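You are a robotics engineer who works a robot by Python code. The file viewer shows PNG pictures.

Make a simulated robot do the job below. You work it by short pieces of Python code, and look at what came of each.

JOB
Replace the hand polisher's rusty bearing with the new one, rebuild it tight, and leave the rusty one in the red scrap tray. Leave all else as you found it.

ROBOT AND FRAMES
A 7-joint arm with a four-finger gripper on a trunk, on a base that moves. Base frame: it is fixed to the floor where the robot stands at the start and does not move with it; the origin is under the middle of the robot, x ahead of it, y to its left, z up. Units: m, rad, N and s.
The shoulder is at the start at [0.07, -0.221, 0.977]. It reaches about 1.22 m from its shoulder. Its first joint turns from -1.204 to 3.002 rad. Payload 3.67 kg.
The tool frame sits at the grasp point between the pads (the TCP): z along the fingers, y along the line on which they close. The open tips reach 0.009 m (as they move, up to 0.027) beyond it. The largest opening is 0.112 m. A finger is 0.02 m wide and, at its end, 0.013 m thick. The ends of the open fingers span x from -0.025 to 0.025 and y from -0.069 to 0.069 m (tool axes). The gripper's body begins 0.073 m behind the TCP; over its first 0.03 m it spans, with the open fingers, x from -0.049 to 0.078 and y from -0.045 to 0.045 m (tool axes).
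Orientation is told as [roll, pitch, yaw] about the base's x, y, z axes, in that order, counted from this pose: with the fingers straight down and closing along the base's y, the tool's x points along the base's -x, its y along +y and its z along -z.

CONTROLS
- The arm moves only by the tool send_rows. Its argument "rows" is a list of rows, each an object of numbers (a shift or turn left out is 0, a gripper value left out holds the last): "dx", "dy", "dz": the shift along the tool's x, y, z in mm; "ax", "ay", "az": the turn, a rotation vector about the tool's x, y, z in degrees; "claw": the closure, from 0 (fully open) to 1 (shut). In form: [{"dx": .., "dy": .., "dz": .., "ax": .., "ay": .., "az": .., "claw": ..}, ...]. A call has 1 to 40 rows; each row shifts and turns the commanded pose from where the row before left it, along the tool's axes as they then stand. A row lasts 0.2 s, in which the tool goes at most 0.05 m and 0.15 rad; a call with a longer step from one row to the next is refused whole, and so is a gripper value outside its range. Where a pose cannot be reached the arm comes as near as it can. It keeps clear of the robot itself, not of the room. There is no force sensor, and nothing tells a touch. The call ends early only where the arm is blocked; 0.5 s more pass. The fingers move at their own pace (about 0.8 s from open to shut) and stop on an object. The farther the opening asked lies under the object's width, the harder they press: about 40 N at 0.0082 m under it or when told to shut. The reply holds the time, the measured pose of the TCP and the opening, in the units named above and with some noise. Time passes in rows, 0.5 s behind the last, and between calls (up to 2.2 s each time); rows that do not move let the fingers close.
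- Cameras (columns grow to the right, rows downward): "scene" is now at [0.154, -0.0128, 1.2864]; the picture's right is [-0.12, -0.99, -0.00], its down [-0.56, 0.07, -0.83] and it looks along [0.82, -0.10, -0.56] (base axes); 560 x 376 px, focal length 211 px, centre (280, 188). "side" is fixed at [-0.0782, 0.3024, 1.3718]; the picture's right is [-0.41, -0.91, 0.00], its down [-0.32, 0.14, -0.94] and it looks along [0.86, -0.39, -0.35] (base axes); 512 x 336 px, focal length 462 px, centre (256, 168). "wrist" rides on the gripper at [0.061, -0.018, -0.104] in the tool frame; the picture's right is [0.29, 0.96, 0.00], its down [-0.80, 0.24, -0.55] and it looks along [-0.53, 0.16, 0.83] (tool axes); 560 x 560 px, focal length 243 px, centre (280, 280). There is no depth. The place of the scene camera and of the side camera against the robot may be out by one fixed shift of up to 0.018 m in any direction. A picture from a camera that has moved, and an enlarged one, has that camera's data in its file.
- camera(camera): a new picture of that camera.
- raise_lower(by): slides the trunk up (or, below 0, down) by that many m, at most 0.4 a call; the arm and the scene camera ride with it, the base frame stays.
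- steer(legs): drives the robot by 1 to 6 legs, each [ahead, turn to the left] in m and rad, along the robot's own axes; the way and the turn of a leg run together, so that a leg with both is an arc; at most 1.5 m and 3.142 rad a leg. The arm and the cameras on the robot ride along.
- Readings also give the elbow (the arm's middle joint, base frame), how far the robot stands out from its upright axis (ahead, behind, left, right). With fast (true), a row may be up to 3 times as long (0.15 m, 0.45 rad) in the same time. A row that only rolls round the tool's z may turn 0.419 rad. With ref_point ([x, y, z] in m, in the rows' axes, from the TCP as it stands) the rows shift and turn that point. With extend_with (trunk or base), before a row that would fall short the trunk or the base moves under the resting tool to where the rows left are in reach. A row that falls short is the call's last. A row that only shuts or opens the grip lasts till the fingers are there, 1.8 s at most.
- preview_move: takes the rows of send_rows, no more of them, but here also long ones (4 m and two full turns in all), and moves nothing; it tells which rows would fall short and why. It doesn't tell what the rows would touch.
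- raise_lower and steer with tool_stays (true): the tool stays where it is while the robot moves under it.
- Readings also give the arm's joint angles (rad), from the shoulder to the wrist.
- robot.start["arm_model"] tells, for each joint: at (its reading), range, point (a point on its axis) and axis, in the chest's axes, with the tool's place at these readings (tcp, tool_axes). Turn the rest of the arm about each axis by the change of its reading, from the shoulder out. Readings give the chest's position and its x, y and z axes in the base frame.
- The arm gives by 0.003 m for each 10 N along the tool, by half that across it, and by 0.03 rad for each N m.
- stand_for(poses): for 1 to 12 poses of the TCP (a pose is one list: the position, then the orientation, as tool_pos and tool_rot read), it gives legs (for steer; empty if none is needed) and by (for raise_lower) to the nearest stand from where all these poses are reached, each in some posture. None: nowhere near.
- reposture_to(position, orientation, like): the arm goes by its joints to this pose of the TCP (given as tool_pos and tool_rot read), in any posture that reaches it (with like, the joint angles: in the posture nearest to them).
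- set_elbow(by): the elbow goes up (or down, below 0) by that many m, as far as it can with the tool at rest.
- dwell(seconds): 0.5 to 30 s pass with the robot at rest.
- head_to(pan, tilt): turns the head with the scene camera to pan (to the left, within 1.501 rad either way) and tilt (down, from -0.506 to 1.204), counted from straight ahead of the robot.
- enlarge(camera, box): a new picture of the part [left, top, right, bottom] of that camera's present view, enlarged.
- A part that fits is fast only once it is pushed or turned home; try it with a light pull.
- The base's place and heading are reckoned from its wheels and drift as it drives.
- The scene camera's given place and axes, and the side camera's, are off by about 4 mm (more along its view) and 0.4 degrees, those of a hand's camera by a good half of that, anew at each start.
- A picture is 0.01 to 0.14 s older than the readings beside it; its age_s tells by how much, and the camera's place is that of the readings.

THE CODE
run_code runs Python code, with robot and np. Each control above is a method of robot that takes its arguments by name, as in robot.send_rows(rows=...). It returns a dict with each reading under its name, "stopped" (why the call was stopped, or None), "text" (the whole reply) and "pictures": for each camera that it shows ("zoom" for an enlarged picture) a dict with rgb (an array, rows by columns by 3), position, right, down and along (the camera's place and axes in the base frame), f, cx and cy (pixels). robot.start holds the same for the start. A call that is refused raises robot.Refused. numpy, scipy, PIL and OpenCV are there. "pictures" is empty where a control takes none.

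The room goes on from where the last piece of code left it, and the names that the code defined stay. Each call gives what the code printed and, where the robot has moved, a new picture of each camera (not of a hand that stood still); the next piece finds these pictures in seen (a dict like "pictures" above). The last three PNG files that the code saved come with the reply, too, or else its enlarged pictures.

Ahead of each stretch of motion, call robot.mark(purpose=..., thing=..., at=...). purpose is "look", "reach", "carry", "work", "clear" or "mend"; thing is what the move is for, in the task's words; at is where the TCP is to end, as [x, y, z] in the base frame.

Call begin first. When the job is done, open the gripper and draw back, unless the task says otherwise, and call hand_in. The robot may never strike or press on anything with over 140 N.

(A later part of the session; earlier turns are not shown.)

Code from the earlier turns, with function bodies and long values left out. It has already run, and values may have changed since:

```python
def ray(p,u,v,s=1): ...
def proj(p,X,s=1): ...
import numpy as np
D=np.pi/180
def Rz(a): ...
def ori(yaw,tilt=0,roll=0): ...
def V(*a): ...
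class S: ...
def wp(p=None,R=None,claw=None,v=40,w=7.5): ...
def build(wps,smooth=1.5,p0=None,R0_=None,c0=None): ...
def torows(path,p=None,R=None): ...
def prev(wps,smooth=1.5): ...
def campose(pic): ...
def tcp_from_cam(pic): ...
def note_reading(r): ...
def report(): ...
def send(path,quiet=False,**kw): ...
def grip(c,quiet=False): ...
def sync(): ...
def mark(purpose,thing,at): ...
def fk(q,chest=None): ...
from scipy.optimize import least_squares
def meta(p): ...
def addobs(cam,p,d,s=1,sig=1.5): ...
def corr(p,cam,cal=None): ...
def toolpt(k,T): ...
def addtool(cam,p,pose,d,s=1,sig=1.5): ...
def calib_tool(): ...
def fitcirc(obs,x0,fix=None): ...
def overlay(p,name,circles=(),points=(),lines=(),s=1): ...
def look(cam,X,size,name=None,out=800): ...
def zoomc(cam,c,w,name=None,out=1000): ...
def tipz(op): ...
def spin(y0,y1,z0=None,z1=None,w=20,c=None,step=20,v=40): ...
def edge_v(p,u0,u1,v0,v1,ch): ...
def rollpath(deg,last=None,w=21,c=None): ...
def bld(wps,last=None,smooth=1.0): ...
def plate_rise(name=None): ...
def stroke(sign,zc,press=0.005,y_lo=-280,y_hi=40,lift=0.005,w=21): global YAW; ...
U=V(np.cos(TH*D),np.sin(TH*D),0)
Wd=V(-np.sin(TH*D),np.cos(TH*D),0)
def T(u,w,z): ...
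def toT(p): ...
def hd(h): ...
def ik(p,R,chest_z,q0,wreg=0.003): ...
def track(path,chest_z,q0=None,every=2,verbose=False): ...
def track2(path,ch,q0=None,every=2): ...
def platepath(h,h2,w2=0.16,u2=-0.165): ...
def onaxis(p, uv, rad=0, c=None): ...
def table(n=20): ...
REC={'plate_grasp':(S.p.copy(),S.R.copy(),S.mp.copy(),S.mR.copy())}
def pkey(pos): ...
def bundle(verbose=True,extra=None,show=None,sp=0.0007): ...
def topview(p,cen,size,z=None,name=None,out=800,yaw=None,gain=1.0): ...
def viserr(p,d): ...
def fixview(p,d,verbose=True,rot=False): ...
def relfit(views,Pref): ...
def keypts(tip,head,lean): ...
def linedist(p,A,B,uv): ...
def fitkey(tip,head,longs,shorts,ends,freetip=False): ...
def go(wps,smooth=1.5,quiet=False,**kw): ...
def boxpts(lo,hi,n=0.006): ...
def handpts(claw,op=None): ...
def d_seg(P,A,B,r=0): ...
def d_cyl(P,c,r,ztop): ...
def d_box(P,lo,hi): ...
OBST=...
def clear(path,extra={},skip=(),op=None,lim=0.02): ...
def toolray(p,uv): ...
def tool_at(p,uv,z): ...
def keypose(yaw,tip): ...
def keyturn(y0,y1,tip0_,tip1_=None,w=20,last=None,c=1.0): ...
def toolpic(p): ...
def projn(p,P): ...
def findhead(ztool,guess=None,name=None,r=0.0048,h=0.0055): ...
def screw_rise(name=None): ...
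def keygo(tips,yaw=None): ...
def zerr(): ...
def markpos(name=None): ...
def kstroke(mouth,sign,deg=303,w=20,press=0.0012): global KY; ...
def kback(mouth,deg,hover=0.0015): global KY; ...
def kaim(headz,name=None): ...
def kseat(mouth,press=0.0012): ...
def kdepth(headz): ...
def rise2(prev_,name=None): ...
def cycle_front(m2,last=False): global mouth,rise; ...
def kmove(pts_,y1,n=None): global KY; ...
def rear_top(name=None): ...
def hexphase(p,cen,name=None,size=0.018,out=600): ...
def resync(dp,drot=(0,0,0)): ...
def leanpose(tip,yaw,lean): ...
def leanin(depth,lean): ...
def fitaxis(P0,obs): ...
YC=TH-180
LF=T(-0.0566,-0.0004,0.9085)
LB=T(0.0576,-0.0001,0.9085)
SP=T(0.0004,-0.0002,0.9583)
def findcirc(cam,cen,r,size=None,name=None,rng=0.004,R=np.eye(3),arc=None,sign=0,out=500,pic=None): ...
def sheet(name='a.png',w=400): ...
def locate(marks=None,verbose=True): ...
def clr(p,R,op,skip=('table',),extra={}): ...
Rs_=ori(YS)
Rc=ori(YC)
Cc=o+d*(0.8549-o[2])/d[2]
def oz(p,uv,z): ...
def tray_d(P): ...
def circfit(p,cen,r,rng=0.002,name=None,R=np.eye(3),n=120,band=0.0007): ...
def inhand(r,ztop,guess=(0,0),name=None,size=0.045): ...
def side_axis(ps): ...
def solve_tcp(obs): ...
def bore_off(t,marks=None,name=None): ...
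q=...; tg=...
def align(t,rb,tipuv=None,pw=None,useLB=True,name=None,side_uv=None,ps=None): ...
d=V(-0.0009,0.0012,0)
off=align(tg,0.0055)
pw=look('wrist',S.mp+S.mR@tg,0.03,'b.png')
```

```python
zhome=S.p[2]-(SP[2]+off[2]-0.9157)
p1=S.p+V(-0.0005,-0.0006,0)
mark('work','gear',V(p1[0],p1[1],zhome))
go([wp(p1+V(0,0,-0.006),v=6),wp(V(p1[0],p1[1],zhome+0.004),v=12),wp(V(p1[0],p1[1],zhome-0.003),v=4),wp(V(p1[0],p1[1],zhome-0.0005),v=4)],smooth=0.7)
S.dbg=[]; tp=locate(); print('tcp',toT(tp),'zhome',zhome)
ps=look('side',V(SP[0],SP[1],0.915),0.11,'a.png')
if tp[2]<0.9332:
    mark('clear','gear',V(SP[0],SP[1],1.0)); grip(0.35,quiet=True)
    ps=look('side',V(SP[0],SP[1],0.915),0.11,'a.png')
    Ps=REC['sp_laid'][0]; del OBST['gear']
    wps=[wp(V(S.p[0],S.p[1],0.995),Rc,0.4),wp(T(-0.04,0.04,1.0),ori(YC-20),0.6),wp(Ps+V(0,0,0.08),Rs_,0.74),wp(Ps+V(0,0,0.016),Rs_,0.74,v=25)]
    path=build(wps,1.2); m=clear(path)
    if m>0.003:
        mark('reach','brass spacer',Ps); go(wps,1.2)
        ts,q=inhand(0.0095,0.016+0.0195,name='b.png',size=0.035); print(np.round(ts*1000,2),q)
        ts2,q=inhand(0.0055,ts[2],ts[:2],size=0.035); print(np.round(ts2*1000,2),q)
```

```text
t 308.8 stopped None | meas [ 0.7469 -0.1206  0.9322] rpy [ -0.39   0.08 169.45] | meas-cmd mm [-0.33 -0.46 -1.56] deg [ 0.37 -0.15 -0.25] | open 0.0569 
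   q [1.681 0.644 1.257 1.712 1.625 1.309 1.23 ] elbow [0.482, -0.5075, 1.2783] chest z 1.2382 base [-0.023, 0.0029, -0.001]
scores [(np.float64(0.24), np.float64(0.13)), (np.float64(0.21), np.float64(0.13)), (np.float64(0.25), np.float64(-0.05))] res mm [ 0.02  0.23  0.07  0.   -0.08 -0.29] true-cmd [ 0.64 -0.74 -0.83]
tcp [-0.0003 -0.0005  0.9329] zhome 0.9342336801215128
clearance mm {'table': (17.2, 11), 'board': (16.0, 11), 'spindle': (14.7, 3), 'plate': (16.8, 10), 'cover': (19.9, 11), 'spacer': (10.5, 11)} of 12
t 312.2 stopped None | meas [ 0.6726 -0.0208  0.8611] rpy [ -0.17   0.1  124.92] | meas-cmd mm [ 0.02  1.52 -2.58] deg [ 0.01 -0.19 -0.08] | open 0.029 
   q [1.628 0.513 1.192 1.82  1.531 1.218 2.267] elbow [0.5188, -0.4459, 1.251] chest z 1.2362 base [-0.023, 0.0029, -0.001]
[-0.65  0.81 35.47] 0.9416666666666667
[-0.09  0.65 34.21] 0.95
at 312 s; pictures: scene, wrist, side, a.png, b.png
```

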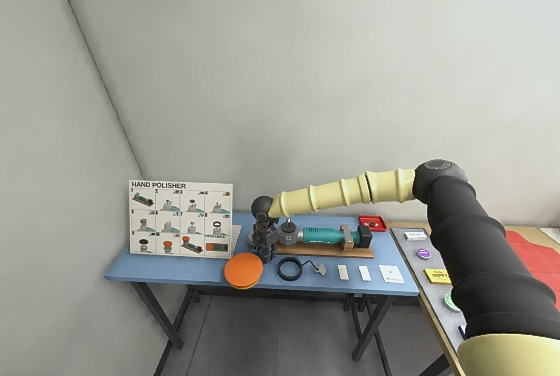

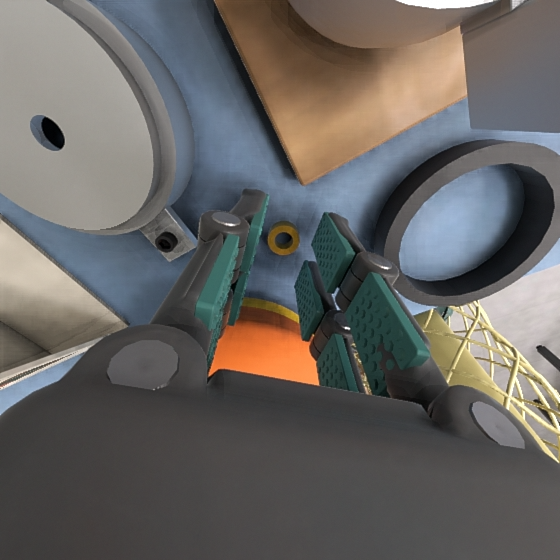

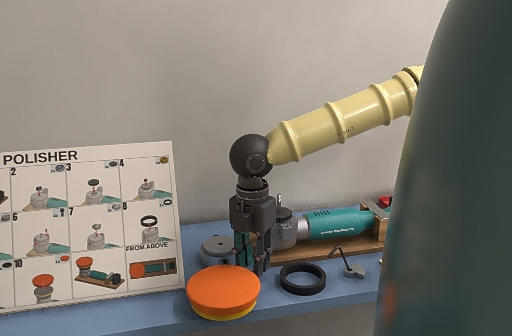

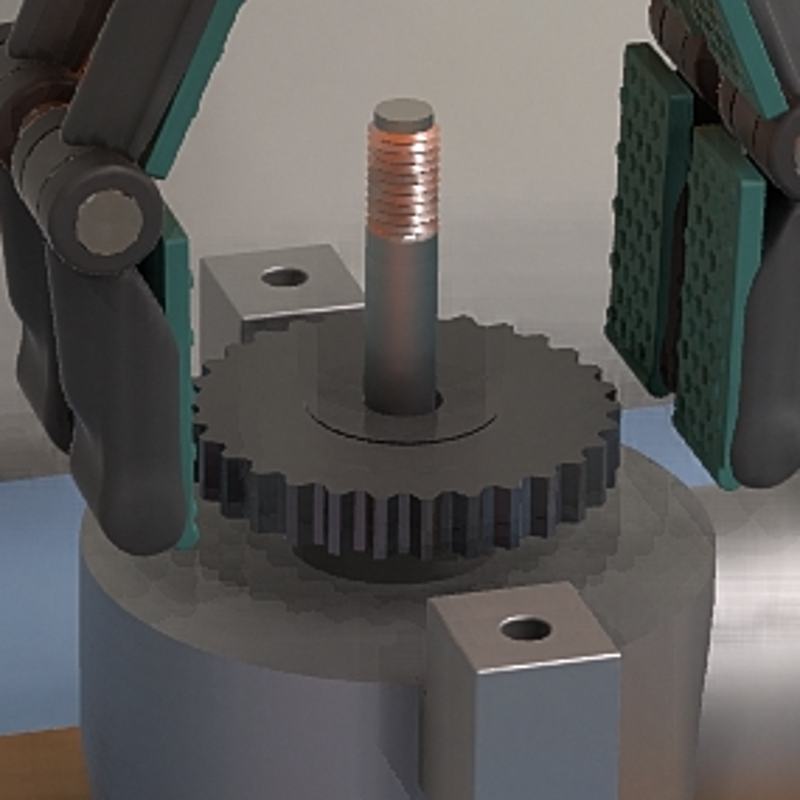

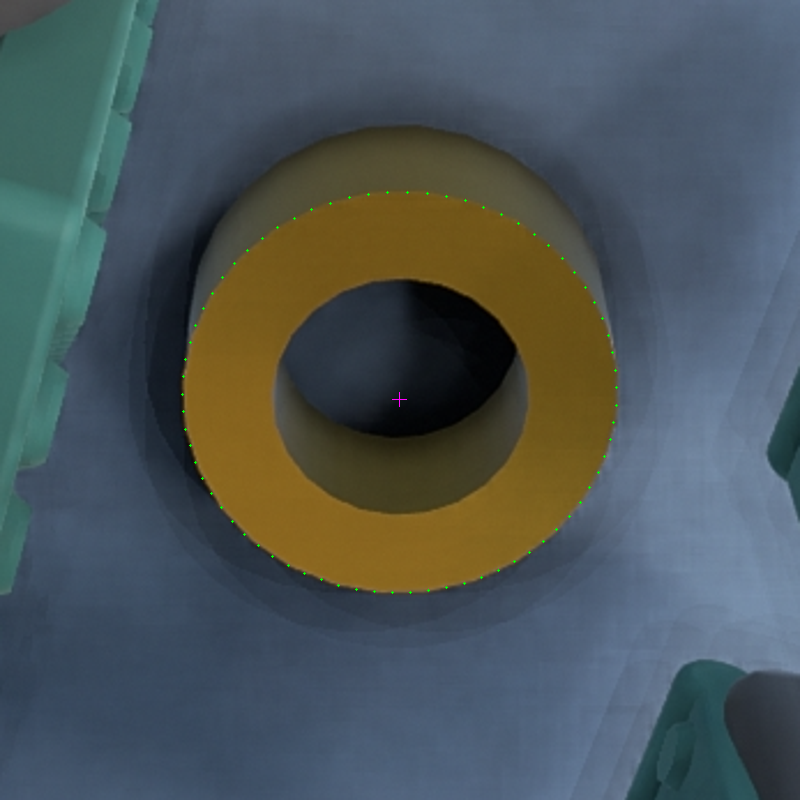

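```python
go([wp(S.p+S.R@(V(-0.0003,0.0007,0.0347)-V(0,0,0.0198)),claw=0.77,v=12)],smooth=0.7,quiet=True)
ts,q=inhand(0.0055,0.0195,size=0.03); print(np.round(ts*1000,2),q)
if abs(ts[0])<0.0015 and abs(ts[1])<0.002 and 0.017<ts[2]<0.0215:
    print(grip(1.0,quiet=True)); del OBST['spacer']
    mark('carry','brass spacer',V(SP[0],SP[1],0.9432))
    Hs=V(SP[0],SP[1],0.9583+0.0083+0.0195+0.005)
    wps=[wp(S.p+V(0,0,0.08),Rs_,v=35),wp(T(-0.04,0.04,1.003),ori(YC-15)),wp(V(SP[0],SP[1],1.005),Rc),wp(Hs,Rc,v=12)]
    path=build(wps,1.2); m=clear(path,op=0.0145)
    go(wps,1.2)
    ts,q=inhand(0.0055,ts[2],size=0.03,name='b.png'); print(np.round(ts*1000,2),q)
    off=align(ts,0.0055,name='a.png')
    ps=look('side',V(SP[0],SP[1],0.962),0.06,'c.png')
```

```text
[ 0.71  0.   20.31] 0.9666666666666667
0.0148
clearance mm {'table': (9.9, 0), 'board': (10.3, 0), 'spindle': (7.7, 10), 'plate': (15.6, 0)} of 11
t 316.4 stopped None | meas [ 0.7477 -0.1211  0.9896] rpy [ -0.3    0.04 169.11] | meas-cmd mm [-0.96 -0.43 -1.46] deg [ 0.29 -0.1  -0.59] | open 0.0148 
   q [1.751 0.654 1.281 1.724 1.686 1.368 1.227] elbow [0.4757, -0.5131, 1.3026] chest z 1.2341 base [-0.023, 0.0029, -0.001]
[ 0.51  0.03 19.92] 0.7
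res [ -0.5   0.1 -10.5  -0.7] true-cmd [-0.34 -5.29  1.56] bore-axis mm [ 0.19 -5.32 14.44]
at 316 s; pictures: scene, wrist, side, b.png, a.png, c.png
```

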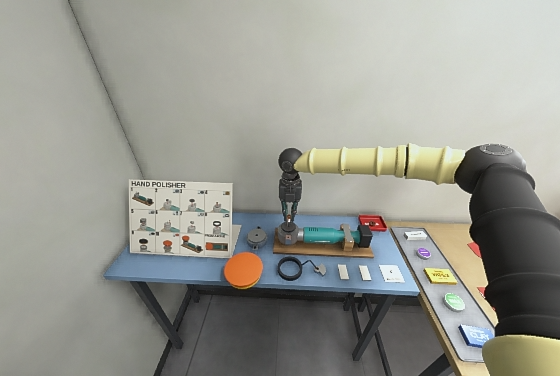

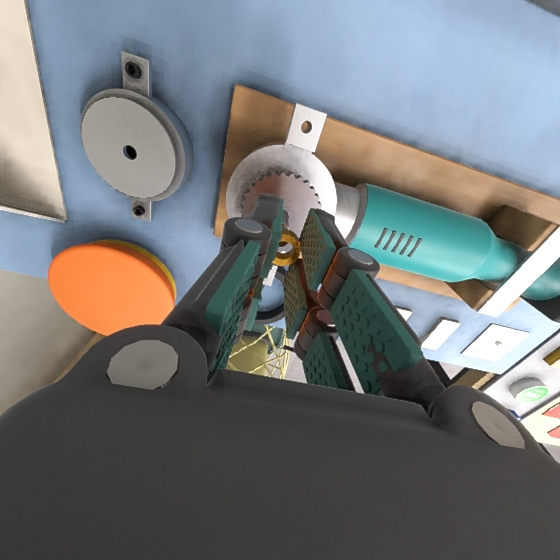

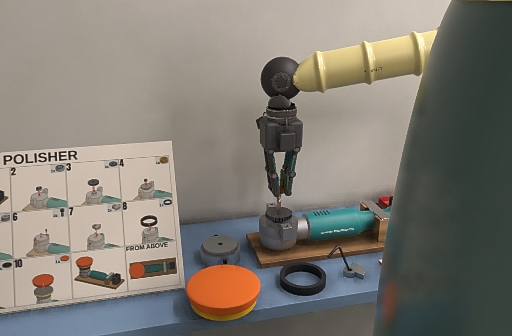

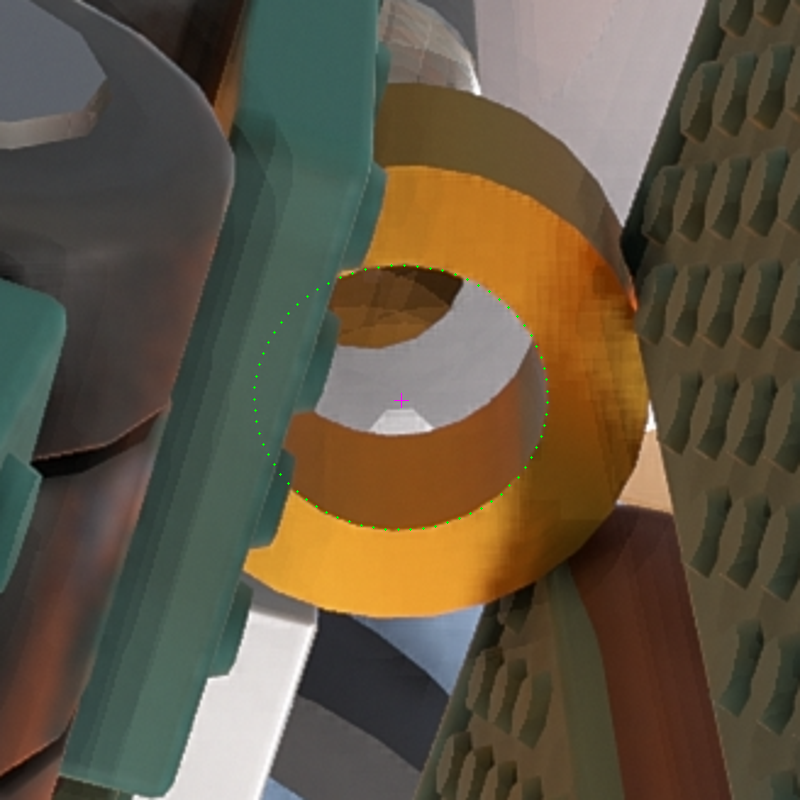

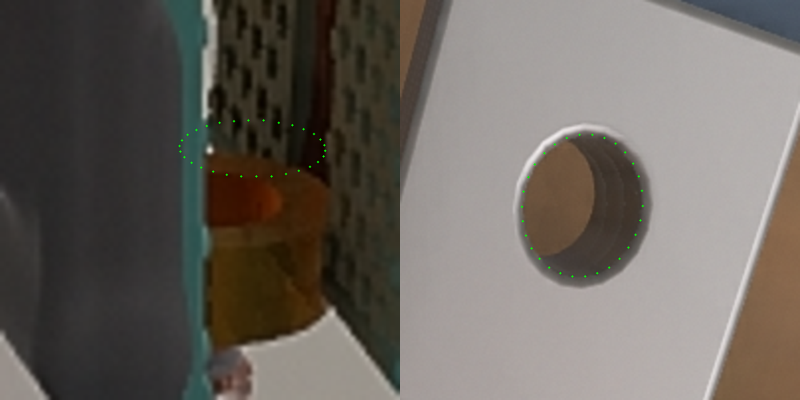

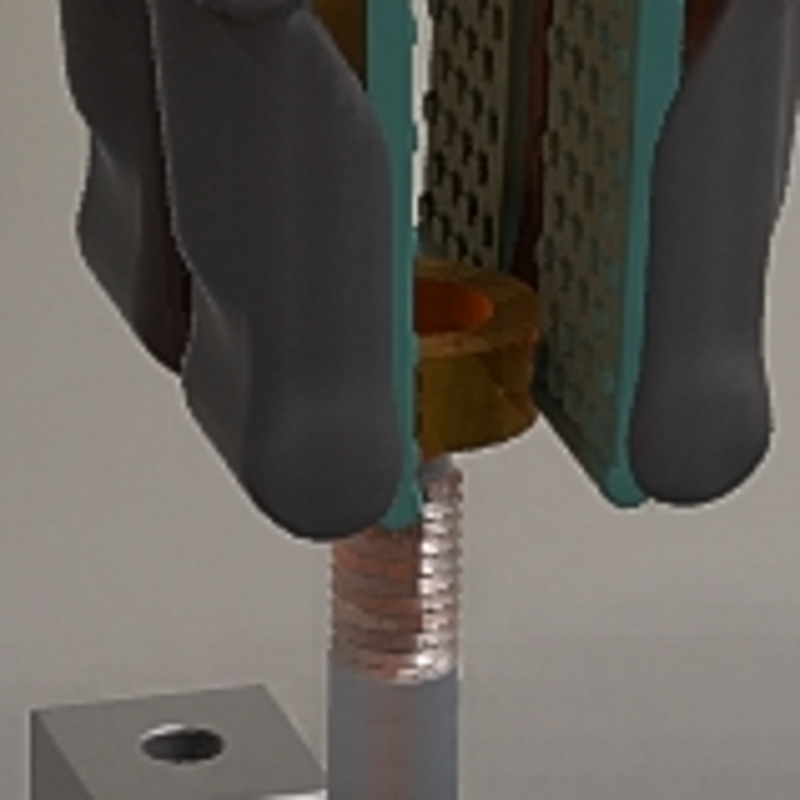

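```python
pw=look('wrist',S.mp+S.mR@ts,0.03)
c_=proj(pw,S.mp+S.mR@ts); print(c_)
off=align(ts,0.0055,[np.array(a)+c_-V(401,400) for a in [(340,345),(372,348),(410,338),(443,316),(462,284)]],pw,side_uv=V(420,307),ps=ps)
if np.abs(off[:2]).max()<0.0025:
    d=-off*V(1,1,0)*0.85; dz=off[2]-0.0083
    go([wp(S.p+d+V(0,0,-max(dz-0.001,0)),v=1.5),wp(S.p+d+V(0,0,-dz-0.007),v=3)],smooth=0.5)
    pw=look('wrist',S.mp+S.mR@ts,0.03,'b.png'); ps=look('side',V(SP[0],SP[1],0.962),0.06,'c.png')
```

```text
[401.122  400.8598]
res [-0.4 -0.1 -0.  -1.6 -0.2 -0.1 -0.2  0.2  0.3] true-cmd [-1.08 -1.38 -1.66] bore-axis mm [-0.55 -1.41 11.22]
t 317.8 stopped None | meas [ 0.7484 -0.12    0.9791] rpy [ -0.28   0.1  169.62] | meas-cmd mm [-0.69 -0.54 -2.09] deg [ 0.26 -0.15 -0.08] | open 0.0148 
   q [1.726 0.654 1.292 1.723 1.667 1.365 1.22 ] elbow [0.4814, -0.5114, 1.2915] chest z 1.2361 base [-0.023, 0.0029, -0.001]
at 318 s; pictures: scene, wrist, side, b.png, c.png
```

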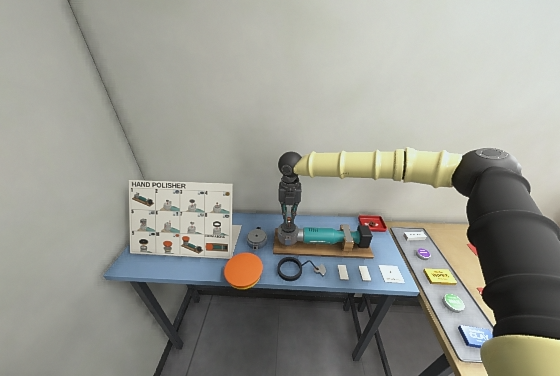

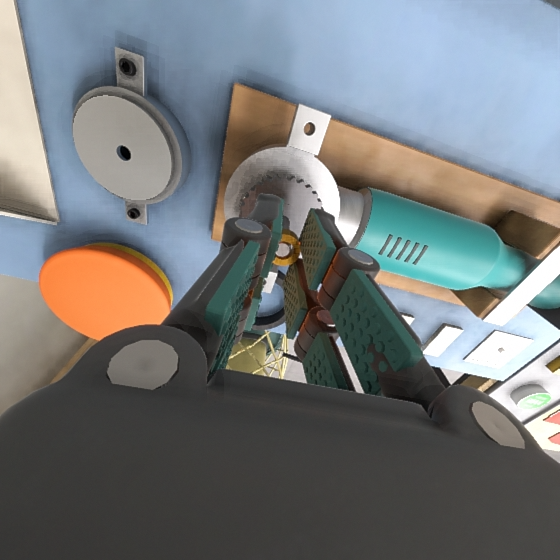

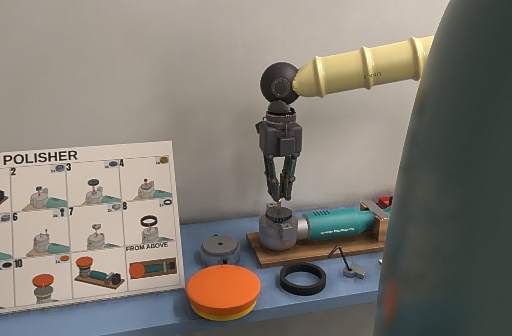

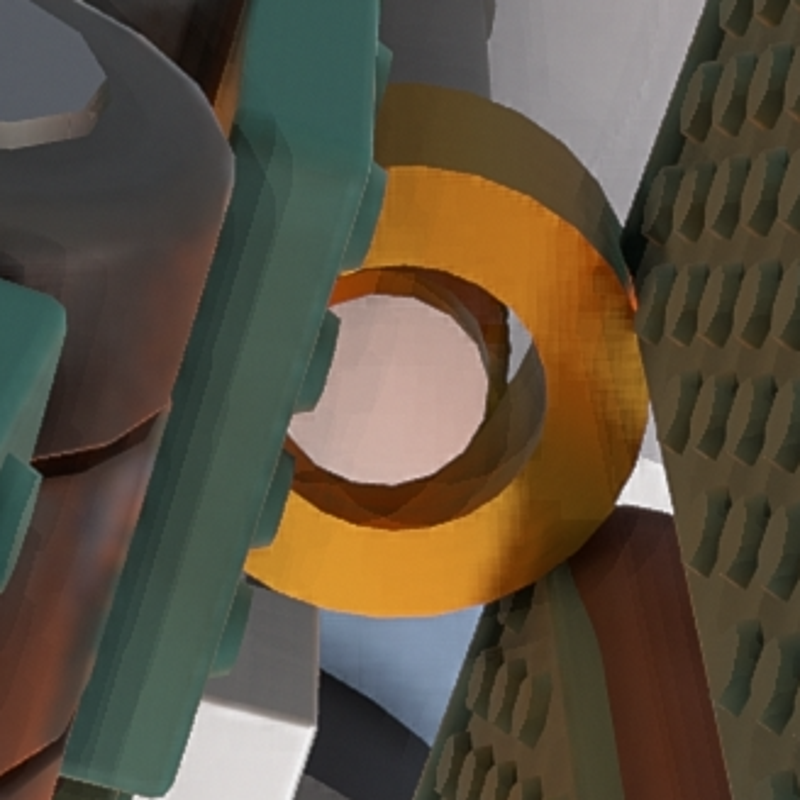

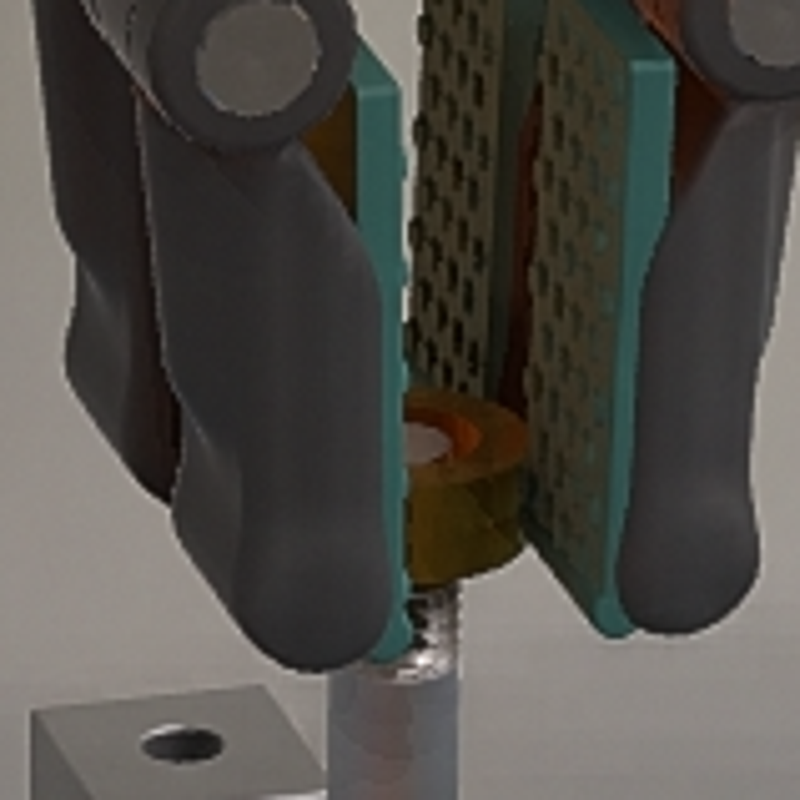

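```python
zhome=S.p[2]-0.0355
p1=S.p+V(0.0001,0.0005,0)
mark('work','brass spacer',V(p1[0],p1[1],zhome))
go([wp(p1+V(0,0,-0.006),v=6),wp(V(p1[0],p1[1],zhome+0.004),v=12),wp(V(p1[0],p1[1],zhome-0.001),v=4)],smooth=0.7)
mark('clear','brass spacer',V(SP[0],SP[1],1.0)); grip(0.74,quiet=True)
ps=look('side',V(SP[0],SP[1],0.915),0.11,'a.png')
Pc=V(Cc[0],Cc[1],REC['cover_laid'][0][2])
wps=[wp(V(S.p[0],S.p[1],0.995),Rc,0.7),wp(V(S.p[0]+0.005,S.p[1]+0.03,1.005),Rc,0.5),wp(V(Pc[0],Pc[1]-0.005,0.97),Rc,0.1),wp(Pc+V(0,0,0.025),Rc,0.1,v=30)]
path=build(wps,1.2); m=clear(path)
if m>0.002:
    mark('reach','cover',Pc); go(wps,1.2)
    tc,q=inhand(0.00575,0.025-0.0044,name='b.png',size=0.03); print(np.round(tc*1000,2),q)
    pw=look('wrist',V(Cc[0],Cc[1],0.85),0.16,'c.png')
```

```text
t 319.1 stopped None | meas [ 0.7489 -0.1196  0.9428] rpy [ -0.29   0.09 169.66] | meas-cmd mm [-0.3  -0.58 -1.88] deg [ 0.27 -0.14 -0.04] | open 0.0148 
   q [1.693 0.644 1.265 1.71  1.637 1.325 1.223] elbow [0.4841, -0.5024, 1.2781] chest z 1.2362 base [-0.023, 0.0029, -0.001]
clearance mm {'spindle': (9.4, 0), 'sheet': (18.8, 8), 'cover': (8.1, 8)} of 9
t 322.0 stopped None | meas [0.7706 0.0114 0.8747] rpy [ -0.12   0.06 169.67] | meas-cmd mm [-0.27  0.01 -0.82] deg [ 0.11 -0.08 -0.03] | open 0.1002 
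   q [1.59  0.393 1.262 1.531 1.6   1.269 1.311] elbow [0.542, -0.3873, 1.2407] chest z 1.239 base [-0.023, 0.0029, -0.001]
[-0.77 -0.86 21.2 ] 0.9166666666666666
at 322 s; pictures: scene, wrist, side, a.png, b.png, c.png
```

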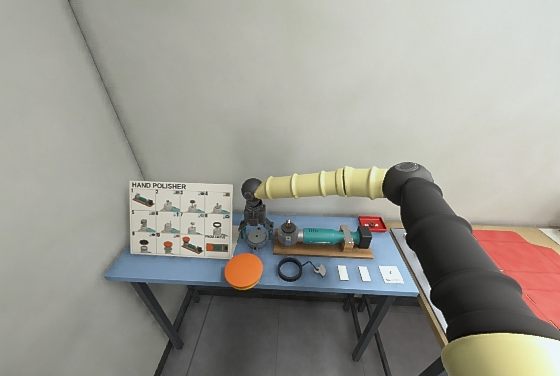

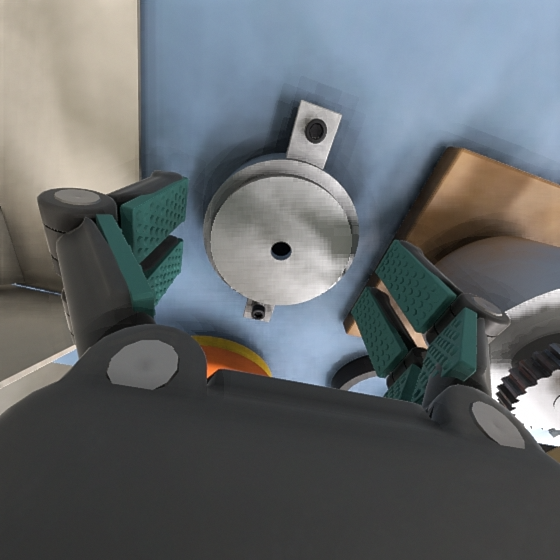

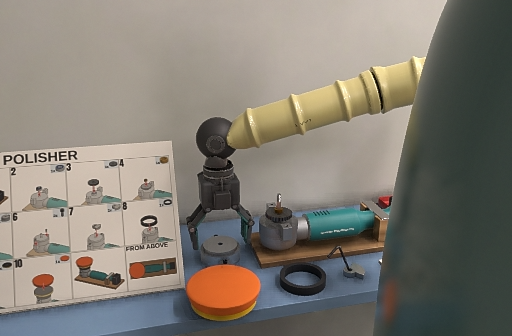

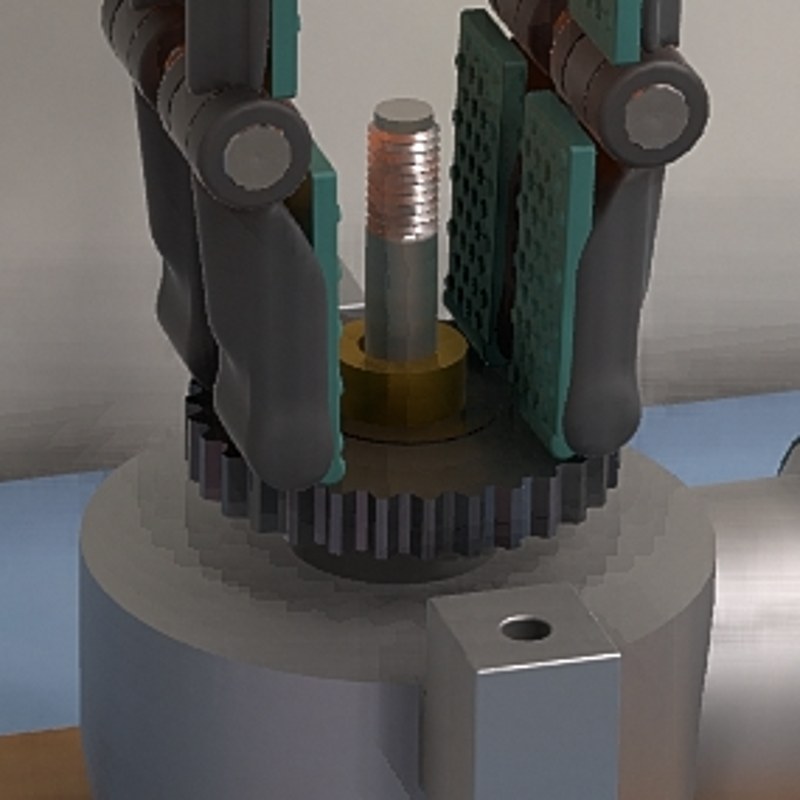

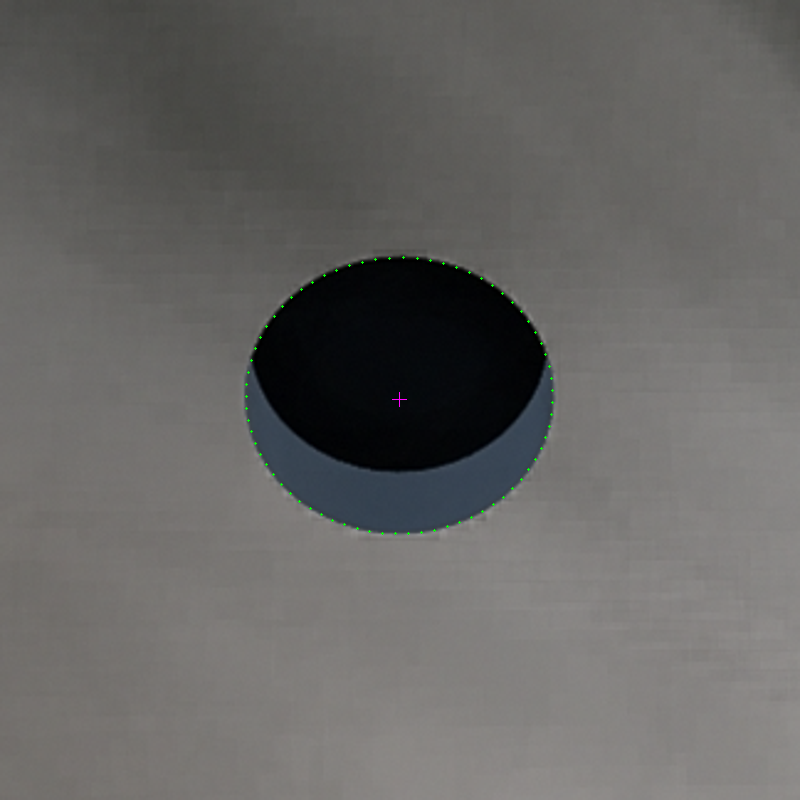

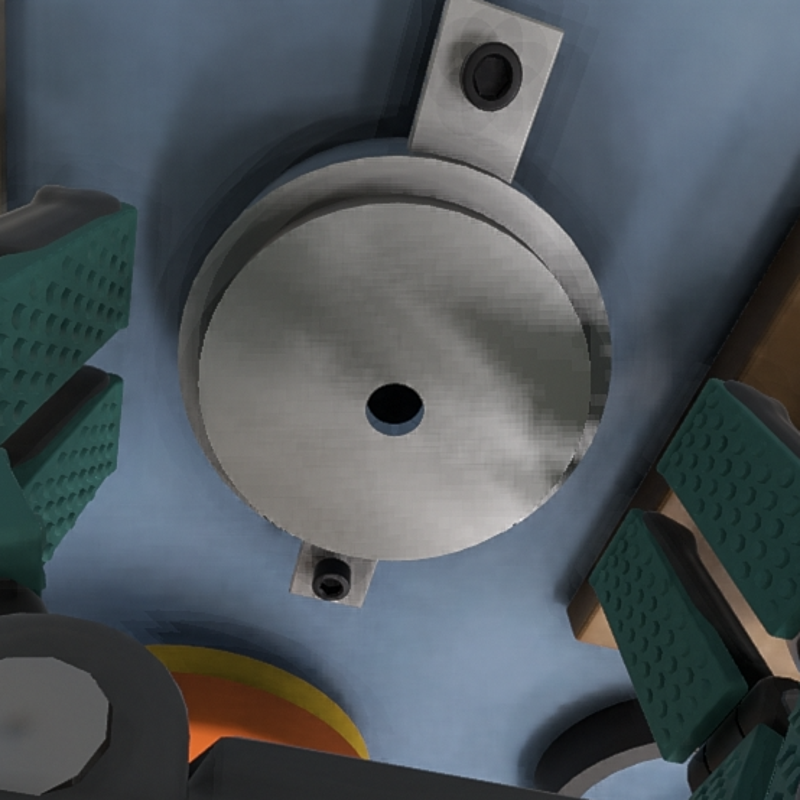

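```python
go([wp(S.p+S.R@V(-0.0004,-0.0009,0.0248),claw=0.12,v=15)],smooth=0.7,quiet=True)
grip(1.0)
tc,q=inhand(0.00575,-0.0044,size=0.03); print(np.round(tc*1000,2),q)
mark('carry','cover',V(SP[0],SP[1],0.9252))
pw=look('wrist',S.mp+S.mR@V(0.057,0,0.005),0.035,'a.png'); pf=look('wrist',S.mp+S.mR@V(-0.057,0,0.005),0.035,'b.png'); pall=look('wrist',S.mp+S.mR@tc,0.11,'c.png')
```

```text
t 324.0 stopped None | meas [0.7701 0.0118 0.8516] rpy [ -0.2   -0.   169.58] | meas-cmd mm [-0.53 -0.58  0.92] deg [ 0.2  -0.03 -0.12] | open 0.086 
   q [1.566 0.384 1.248 1.515 1.585 1.243 1.309] elbow [0.5438, -0.386, 1.2238] chest z 1.2389 base [-0.023, 0.0029, -0.001]
[-0.48  0.02 -3.24] 0.9333333333333333
at 324 s; pictures: scene, wrist, side, a.png, b.png, c.png
```

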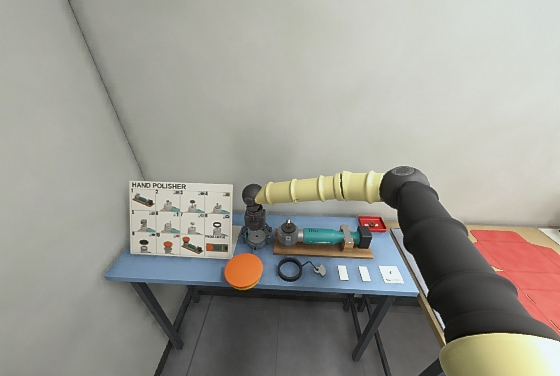

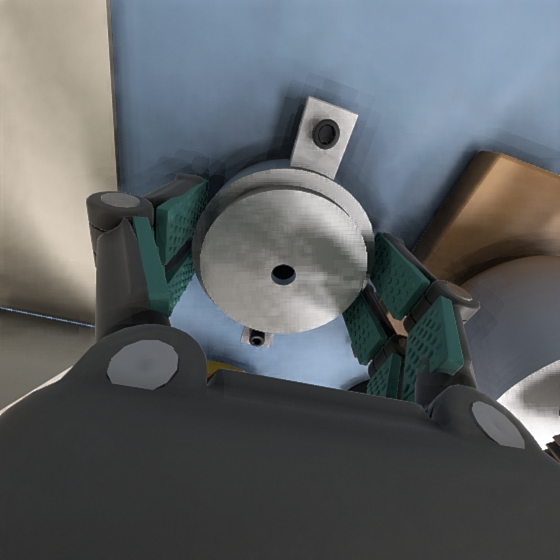

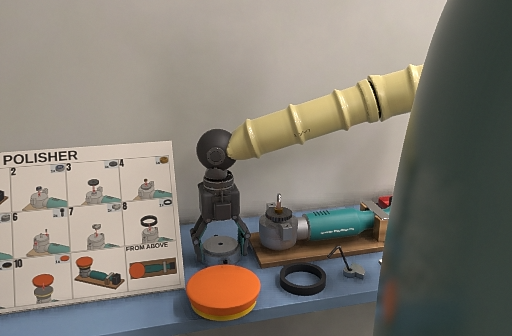

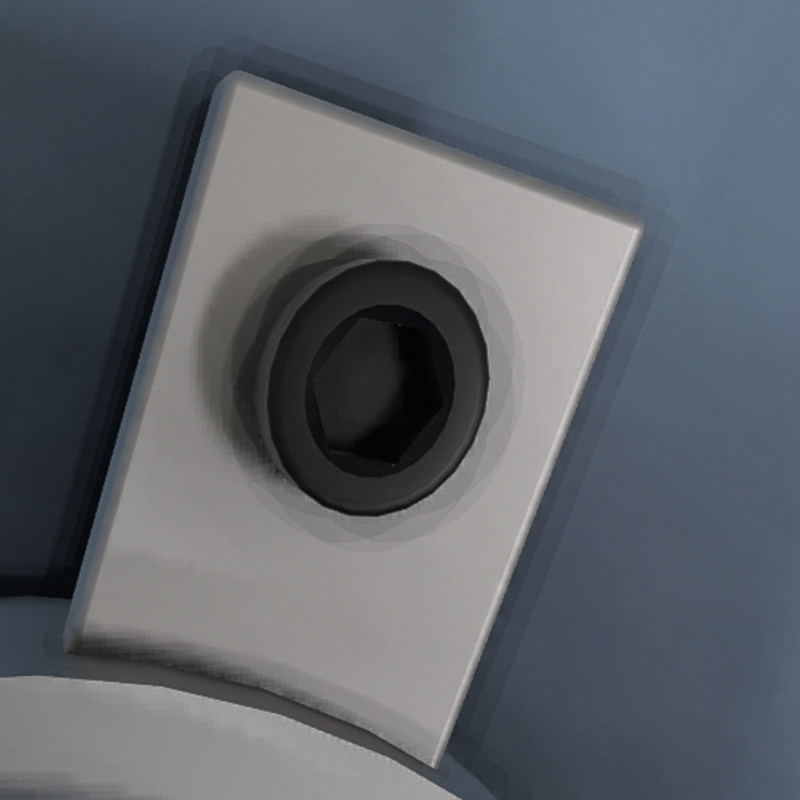

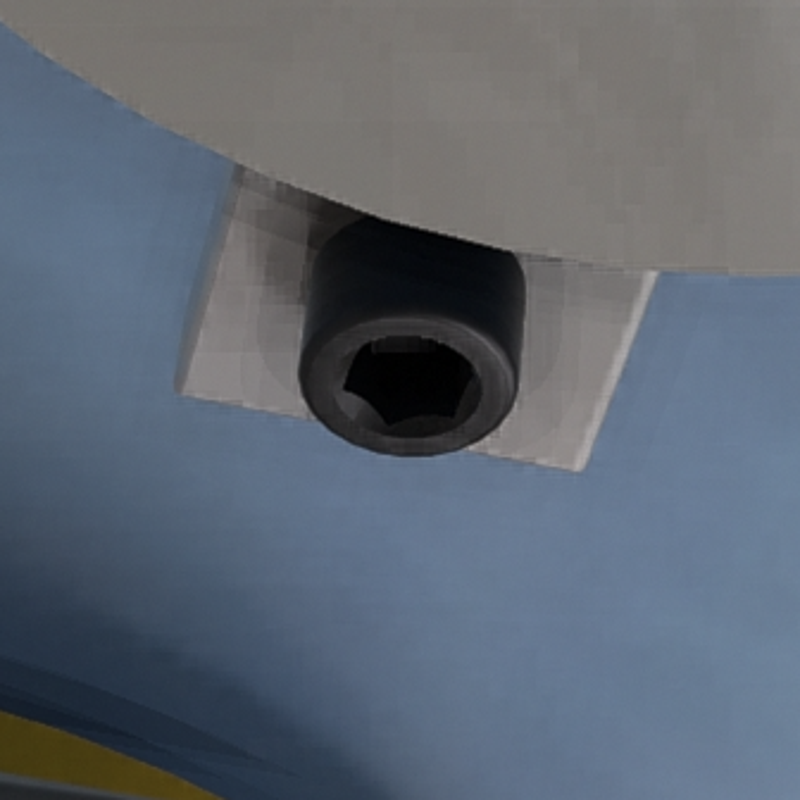

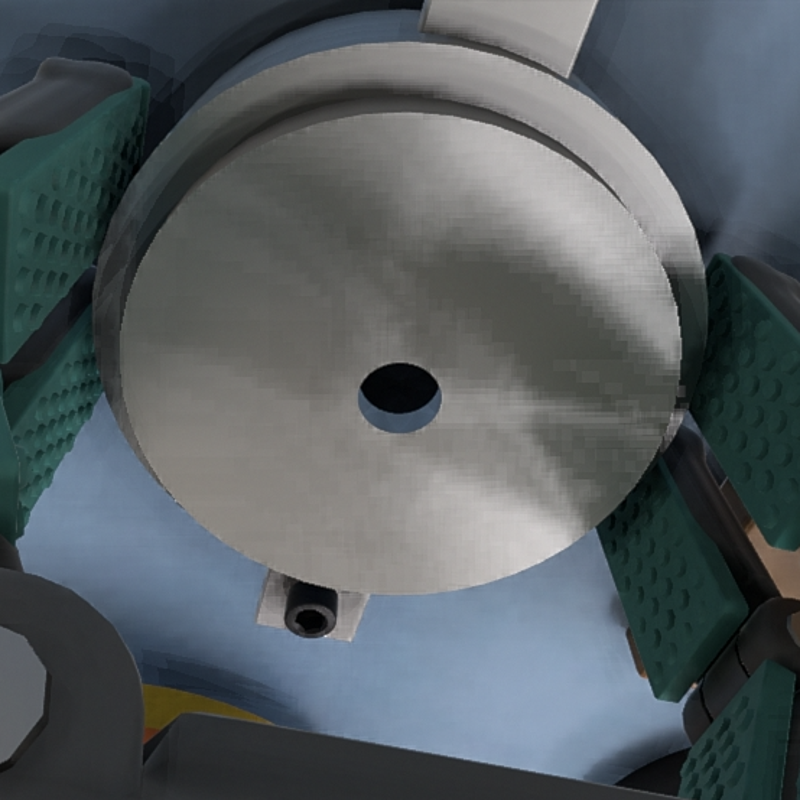

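```python
def tz(p,uv,z):
    o,d=ray(p,*uv); o=S.mR.T@(o-S.mp); d=S.mR.T@d; return o+d*(z-o[2])/d[2]
for z0 in (-0.0044,-0.0034,-0.0024):
    hb=tz(pw,(378,388),z0+0.0094); hf=tz(pf,(408,386),z0+0.0094); cb=tz(pall,(400,398),z0)
    eb=[tz(pw,u,z0+0.0153) for u in ((230,70),(646,220))]; ef=[tz(pf,u,z0+0.0153) for u in ((175,393),(586,473))]
    print(z0,'heads',np.round(hb*1000,2),np.round(hf*1000,2),'bore',np.round(cb*1000,2),'span',round(np.linalg.norm(hb-hf)*1000,2),'ears',np.round(np.mean(eb,0)*1000,2),np.round(np.mean(ef,0)*1000,2),'widths',np.linalg.norm(eb[0]-eb[1]),np.linalg.norm(ef[0]-ef[1]))
print(np.linalg.norm(LF-LB), np.degrees(np.arctan2(*(LB-LF)[1::-1])), toT((LF+LB)/2))
```

```text
-0.0044 heads [57.14 -1.11  5.  ] [-55.95   0.08   5.  ] bore [ 0.44 -0.25 -4.4 ] span 113.1 ears [66.35 -0.94 10.9 ] [-65.86   0.78  10.9 ] widths 0.01954733309319648 0.01959710760206105
-0.0034 heads [57.14 -0.94  6.  ] [-57.05   0.26   6.  ] bore [-0.16 -0.05 -3.4 ] span 114.2 ears [66.44 -0.78 11.9 ] [-66.99   0.96  11.9 ] widths 0.01972719000489843 0.01977742249385692
-0.0024 heads [57.15 -0.77  7.  ] [-58.15   0.45   7.  ] bore [-0.76  0.15 -2.4 ] span 115.3 ears [66.53 -0.61 12.9 ] [-68.12   1.14  12.9 ] widths 0.01990704691660039 0.019957737385652798
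0.11420039404485444 -10.149486039278203 [ 0.0005 -0.0002  0.9085]
at 324 s; pictures: none, as the robot has not moved
```

```python
tc=V(-0.00015,-0.00005,-0.0034); THB=V(0.05714,-0.00094,0.006); THF=V(-0.05705,0.00026,0.006)
Rv=ori(YC-0.35)
Hc=V(SP[0],SP[1],0.9583+0.0057+0.0045-0.0034)
wps=[wp(S.p+V(0,0,0.02),v=15),wp(S.p+V(0,0,0.11),v=30),wp(V(S.p[0]-0.003,S.p[1]-0.02,1.005),Rv,v=30),wp(V(SP[0],SP[1],1.008),Rv,v=30),wp(Hc+V(0,0,0.012),v=20),wp(Hc,v=10)]
path=build(wps,1.5); print([np.round(toT(a[0]),3) for a in path]); del OBST['cover']; m=clear(path,op=0.086)
# the cover itself against the spindle
print(min(np.hypot(max(np.linalg.norm(a[0][:2]-SP[:2])-0.049,0),max(a[0][2]-0.0315-0.9583,0)) for a in path if np.linalg.norm(a[0][:2]-SP[:2])>0.03))
```

```text
[array([-0.002,  0.135,  0.855]), array([-0.002,  0.135,  0.869]), array([-0.002,  0.135,  0.892]), array([-0.002,  0.135,  0.92 ]), array([-0.002,  0.134,  0.948]), array([-0.002,  0.128,  0.975]), array([-0.001,  0.114,  0.997]), array([-0.001,  0.091,  1.006]), array([-0.   ,  0.063,  1.006]), array([-0.   ,  0.035,  1.007]), array([0.   , 0.01 , 1.006]), array([ 0.   , -0.   ,  0.994]), array([ 0.   , -0.   ,  0.978]), array([ 0.   , -0.   ,  0.968]), array([ 0.   , -0.   ,  0.965])]
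clearance mm {'table': (13.6, 0), 'board': (18.7, 0)} of 15
0.017274130927229736
at 324 s; pictures: none, as the robot has not moved
```

```python
go(wps,1.5)
tc2,q=inhand(0.00575,tc[2],tc[:2],size=0.03,name='b.png'); print(np.round(tc2*1000,2),q)
pw=look('wrist',S.mp+S.mR@tc,0.03)
ps=look('side',T(-0.03,0,0.94),0.13,'c.png'); pb_=look('wrist',LB,0.05,'a.png')
```

```text
t 327.3 stopped None | meas [ 0.7463 -0.1209  0.9643] rpy [ -0.3    0.07 169.16] | meas-cmd mm [-2.3 -0.2 -0.8] deg [ 0.29 -0.13 -0.19] | open 0.086 
   q [1.712 0.651 1.274 1.719 1.653 1.342 1.23 ] elbow [0.481, -0.5101, 1.2882] chest z 1.2392 base [-0.023, 0.0029, -0.001]
[-0.33 -0.04 -3.42] 0.9416666666666667
at 327 s; pictures: scene, wrist, side, b.png, c.png, a.png
```

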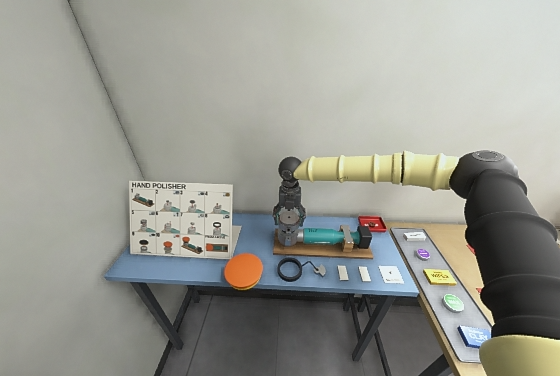

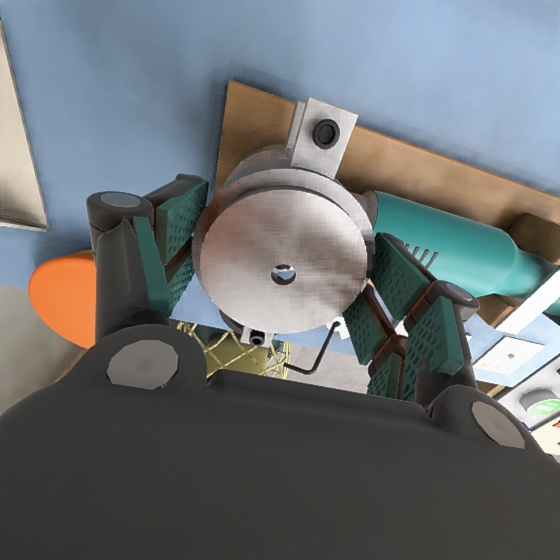

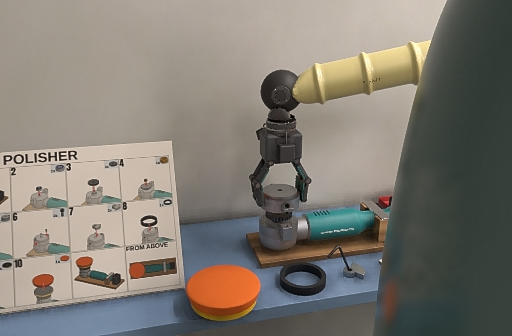

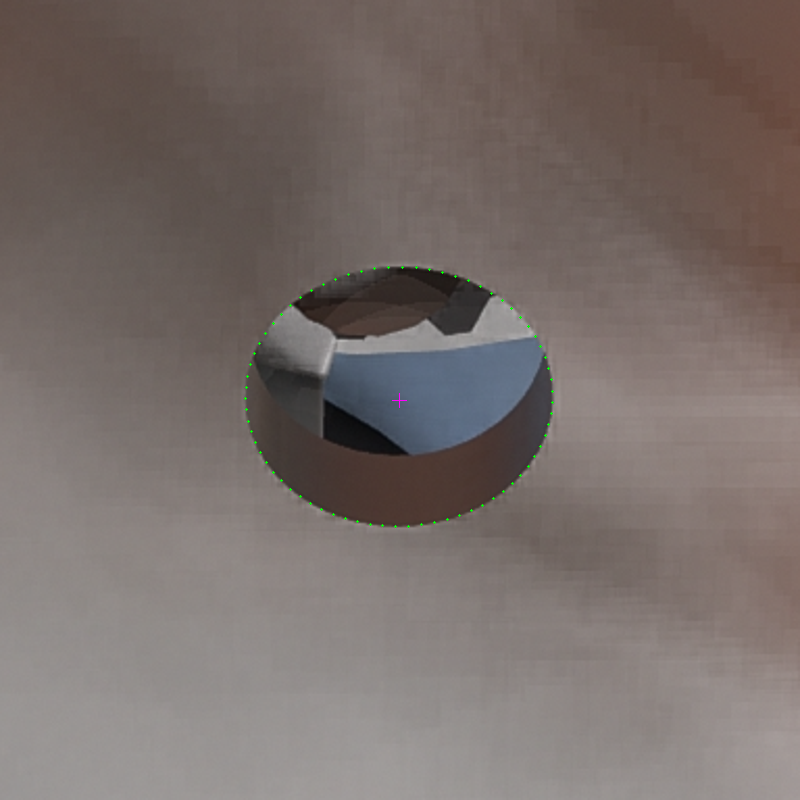

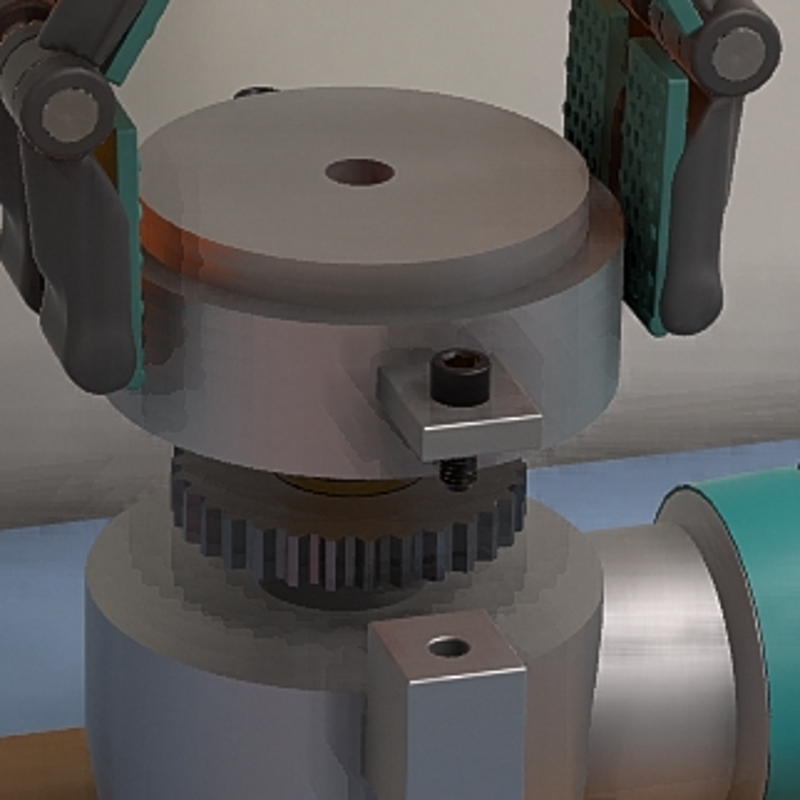

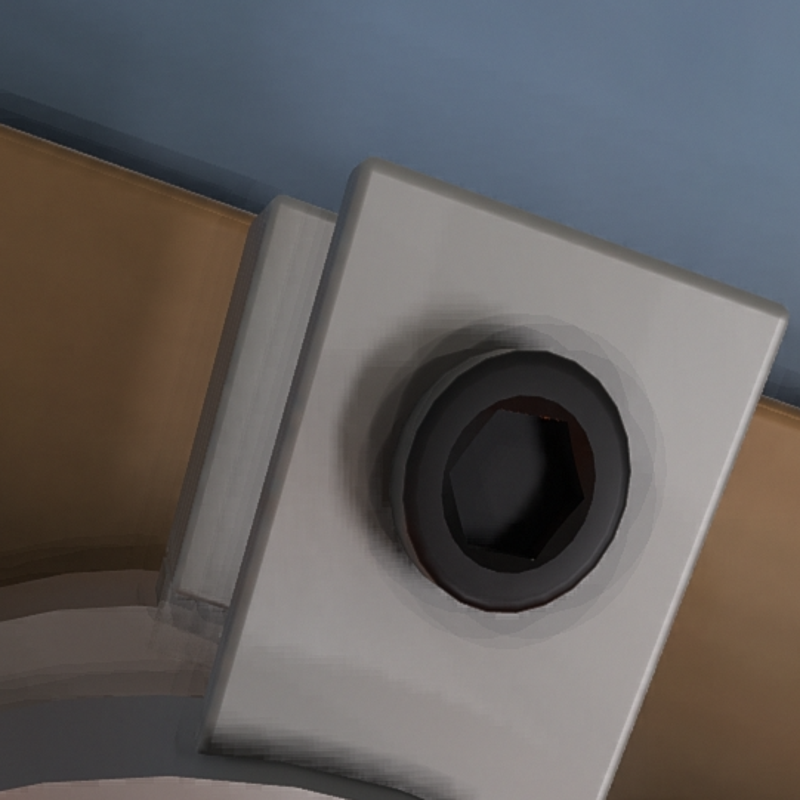

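```python
def coverfit(side_obs,wrist_pts=(),tipuv=None,pw=None):
    th=np.linspace(0,2*np.pi,721); C=SP+0.004*np.stack([np.cos(th),np.sin(th),0*th],1)
    def f(x):
        Rr=Rz(x[3]/0.057); W=lambda t:S.mp+x[:3]+Rr@S.mR@t
        inv=lambda P_:(P_-S.mp-x[:3])@Rr+S.mp
        r=[]
        for p,uv,t in side_obs: r+=list((proj(p,W(t))-np.array(uv))*((W(t)-p['position'])@p['along'])/p['f']/0.0002)
        for p,uv,P_,sg in wrist_pts: r+=list((proj(p,inv(P_))-np.array(uv))*((P_-p['position'])@p['along'])/p['f']/sg)
        if tipuv is not None:
            U_=projn(pw,inv(C)); c_=proj(pw,inv(SP)); k=((SP-pw['position'])@pw['along'])/pw['f']
            for w in tipuv:
                i=np.argmin(((U_-w)**2).sum(1)); n=U_[i]-c_; n/=np.linalg.norm(n); r.append((np.array(w)-U_[i])@n*k/0.0003)
        return np.array(r+list(x[:3]/0.003)+[x[3]/0.0004])
    s=least_squares(f,np.zeros(4),x_scale=0.001,loss='soft_l1',jac='3-point'); x=s.x
    W=lambda t:S.mp+x[:3]+Rz(x[3]/0.057)@S.mR@t
    o={k:W(t)-P_ for k,t,P_ in (('bore',tc,SP),('rear',THB,LB),('front',THF,LF))}
    print('res',np.round(s.fun,1),'dyaw',round(x[3]/0.057/D,2),'true-cmd',np.round((S.mp+x[:3]-S.p)*1000,2))
    print({k:np.round([v@U*1000,v@Wd*1000,v[2]*1000],2) for k,v in o.items()}); return o
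LBc=LB+U*0.0096+Wd*0.0099
c_=proj(pw,S.mp+S.mR@tc2)
o=coverfit([(ps,(360,172),tc),(ps,(460.5,357),THF)],[(pb_,(279,196),LBc,0.0003)],[np.array(a)+c_-V(399,400) for a in [(296,306),(330,330),(360,338),(400,332),(430,317),(455,290)]],pw)
print(proj(ps,LF))
```

```text
res [-1.2 -1.1  0.3  4.  -0.4  0.1 -0.3  0.1  0.4  0.2  0.1 -0.   0.6 -0.4  0.1  0.1] dyaw 0.04 true-cmd [-0.46 -1.35 -0.39]
{'bore': array([-0.36, -1.37,  9.81]), 'rear': array([-0.25, -1.03, 50.29]), 'front': array([-0.25, -0.94, 50.14])}
[448.4157 647.0583]
at 327 s; pictures: none, as the robot has not moved
```

```python
d=U*0.0003+Wd*0.0011
go([wp(S.p+d+V(0,0,-0.002),v=1.5),wp(S.p+d+V(0,0,-0.011),v=3),wp(S.p+d+V(0,0,-0.0295),v=8)],smooth=0.5)
pw=look('wrist',S.mp+S.mR@tc,0.03,'b.png')
ps=look('side',LF+V(0,0,0.008),0.04,'c.png'); pb_=look('wrist',LB,0.05,'a.png')
```

```text
t 329.3 stopped None | meas [ 0.7476 -0.1203  0.9343] rpy [ -0.27   0.09 169.1 ] | meas-cmd mm [-1.48 -0.63 -1.3 ] deg [ 0.25 -0.14 -0.25] | open 0.086 
   q [1.674 0.644 1.267 1.709 1.621 1.316 1.236] elbow [0.4837, -0.507, 1.2735] chest z 1.2383 base [-0.023, 0.0029, -0.001]
at 329 s; pictures: scene, wrist, side, b.png, c.png, a.png
```

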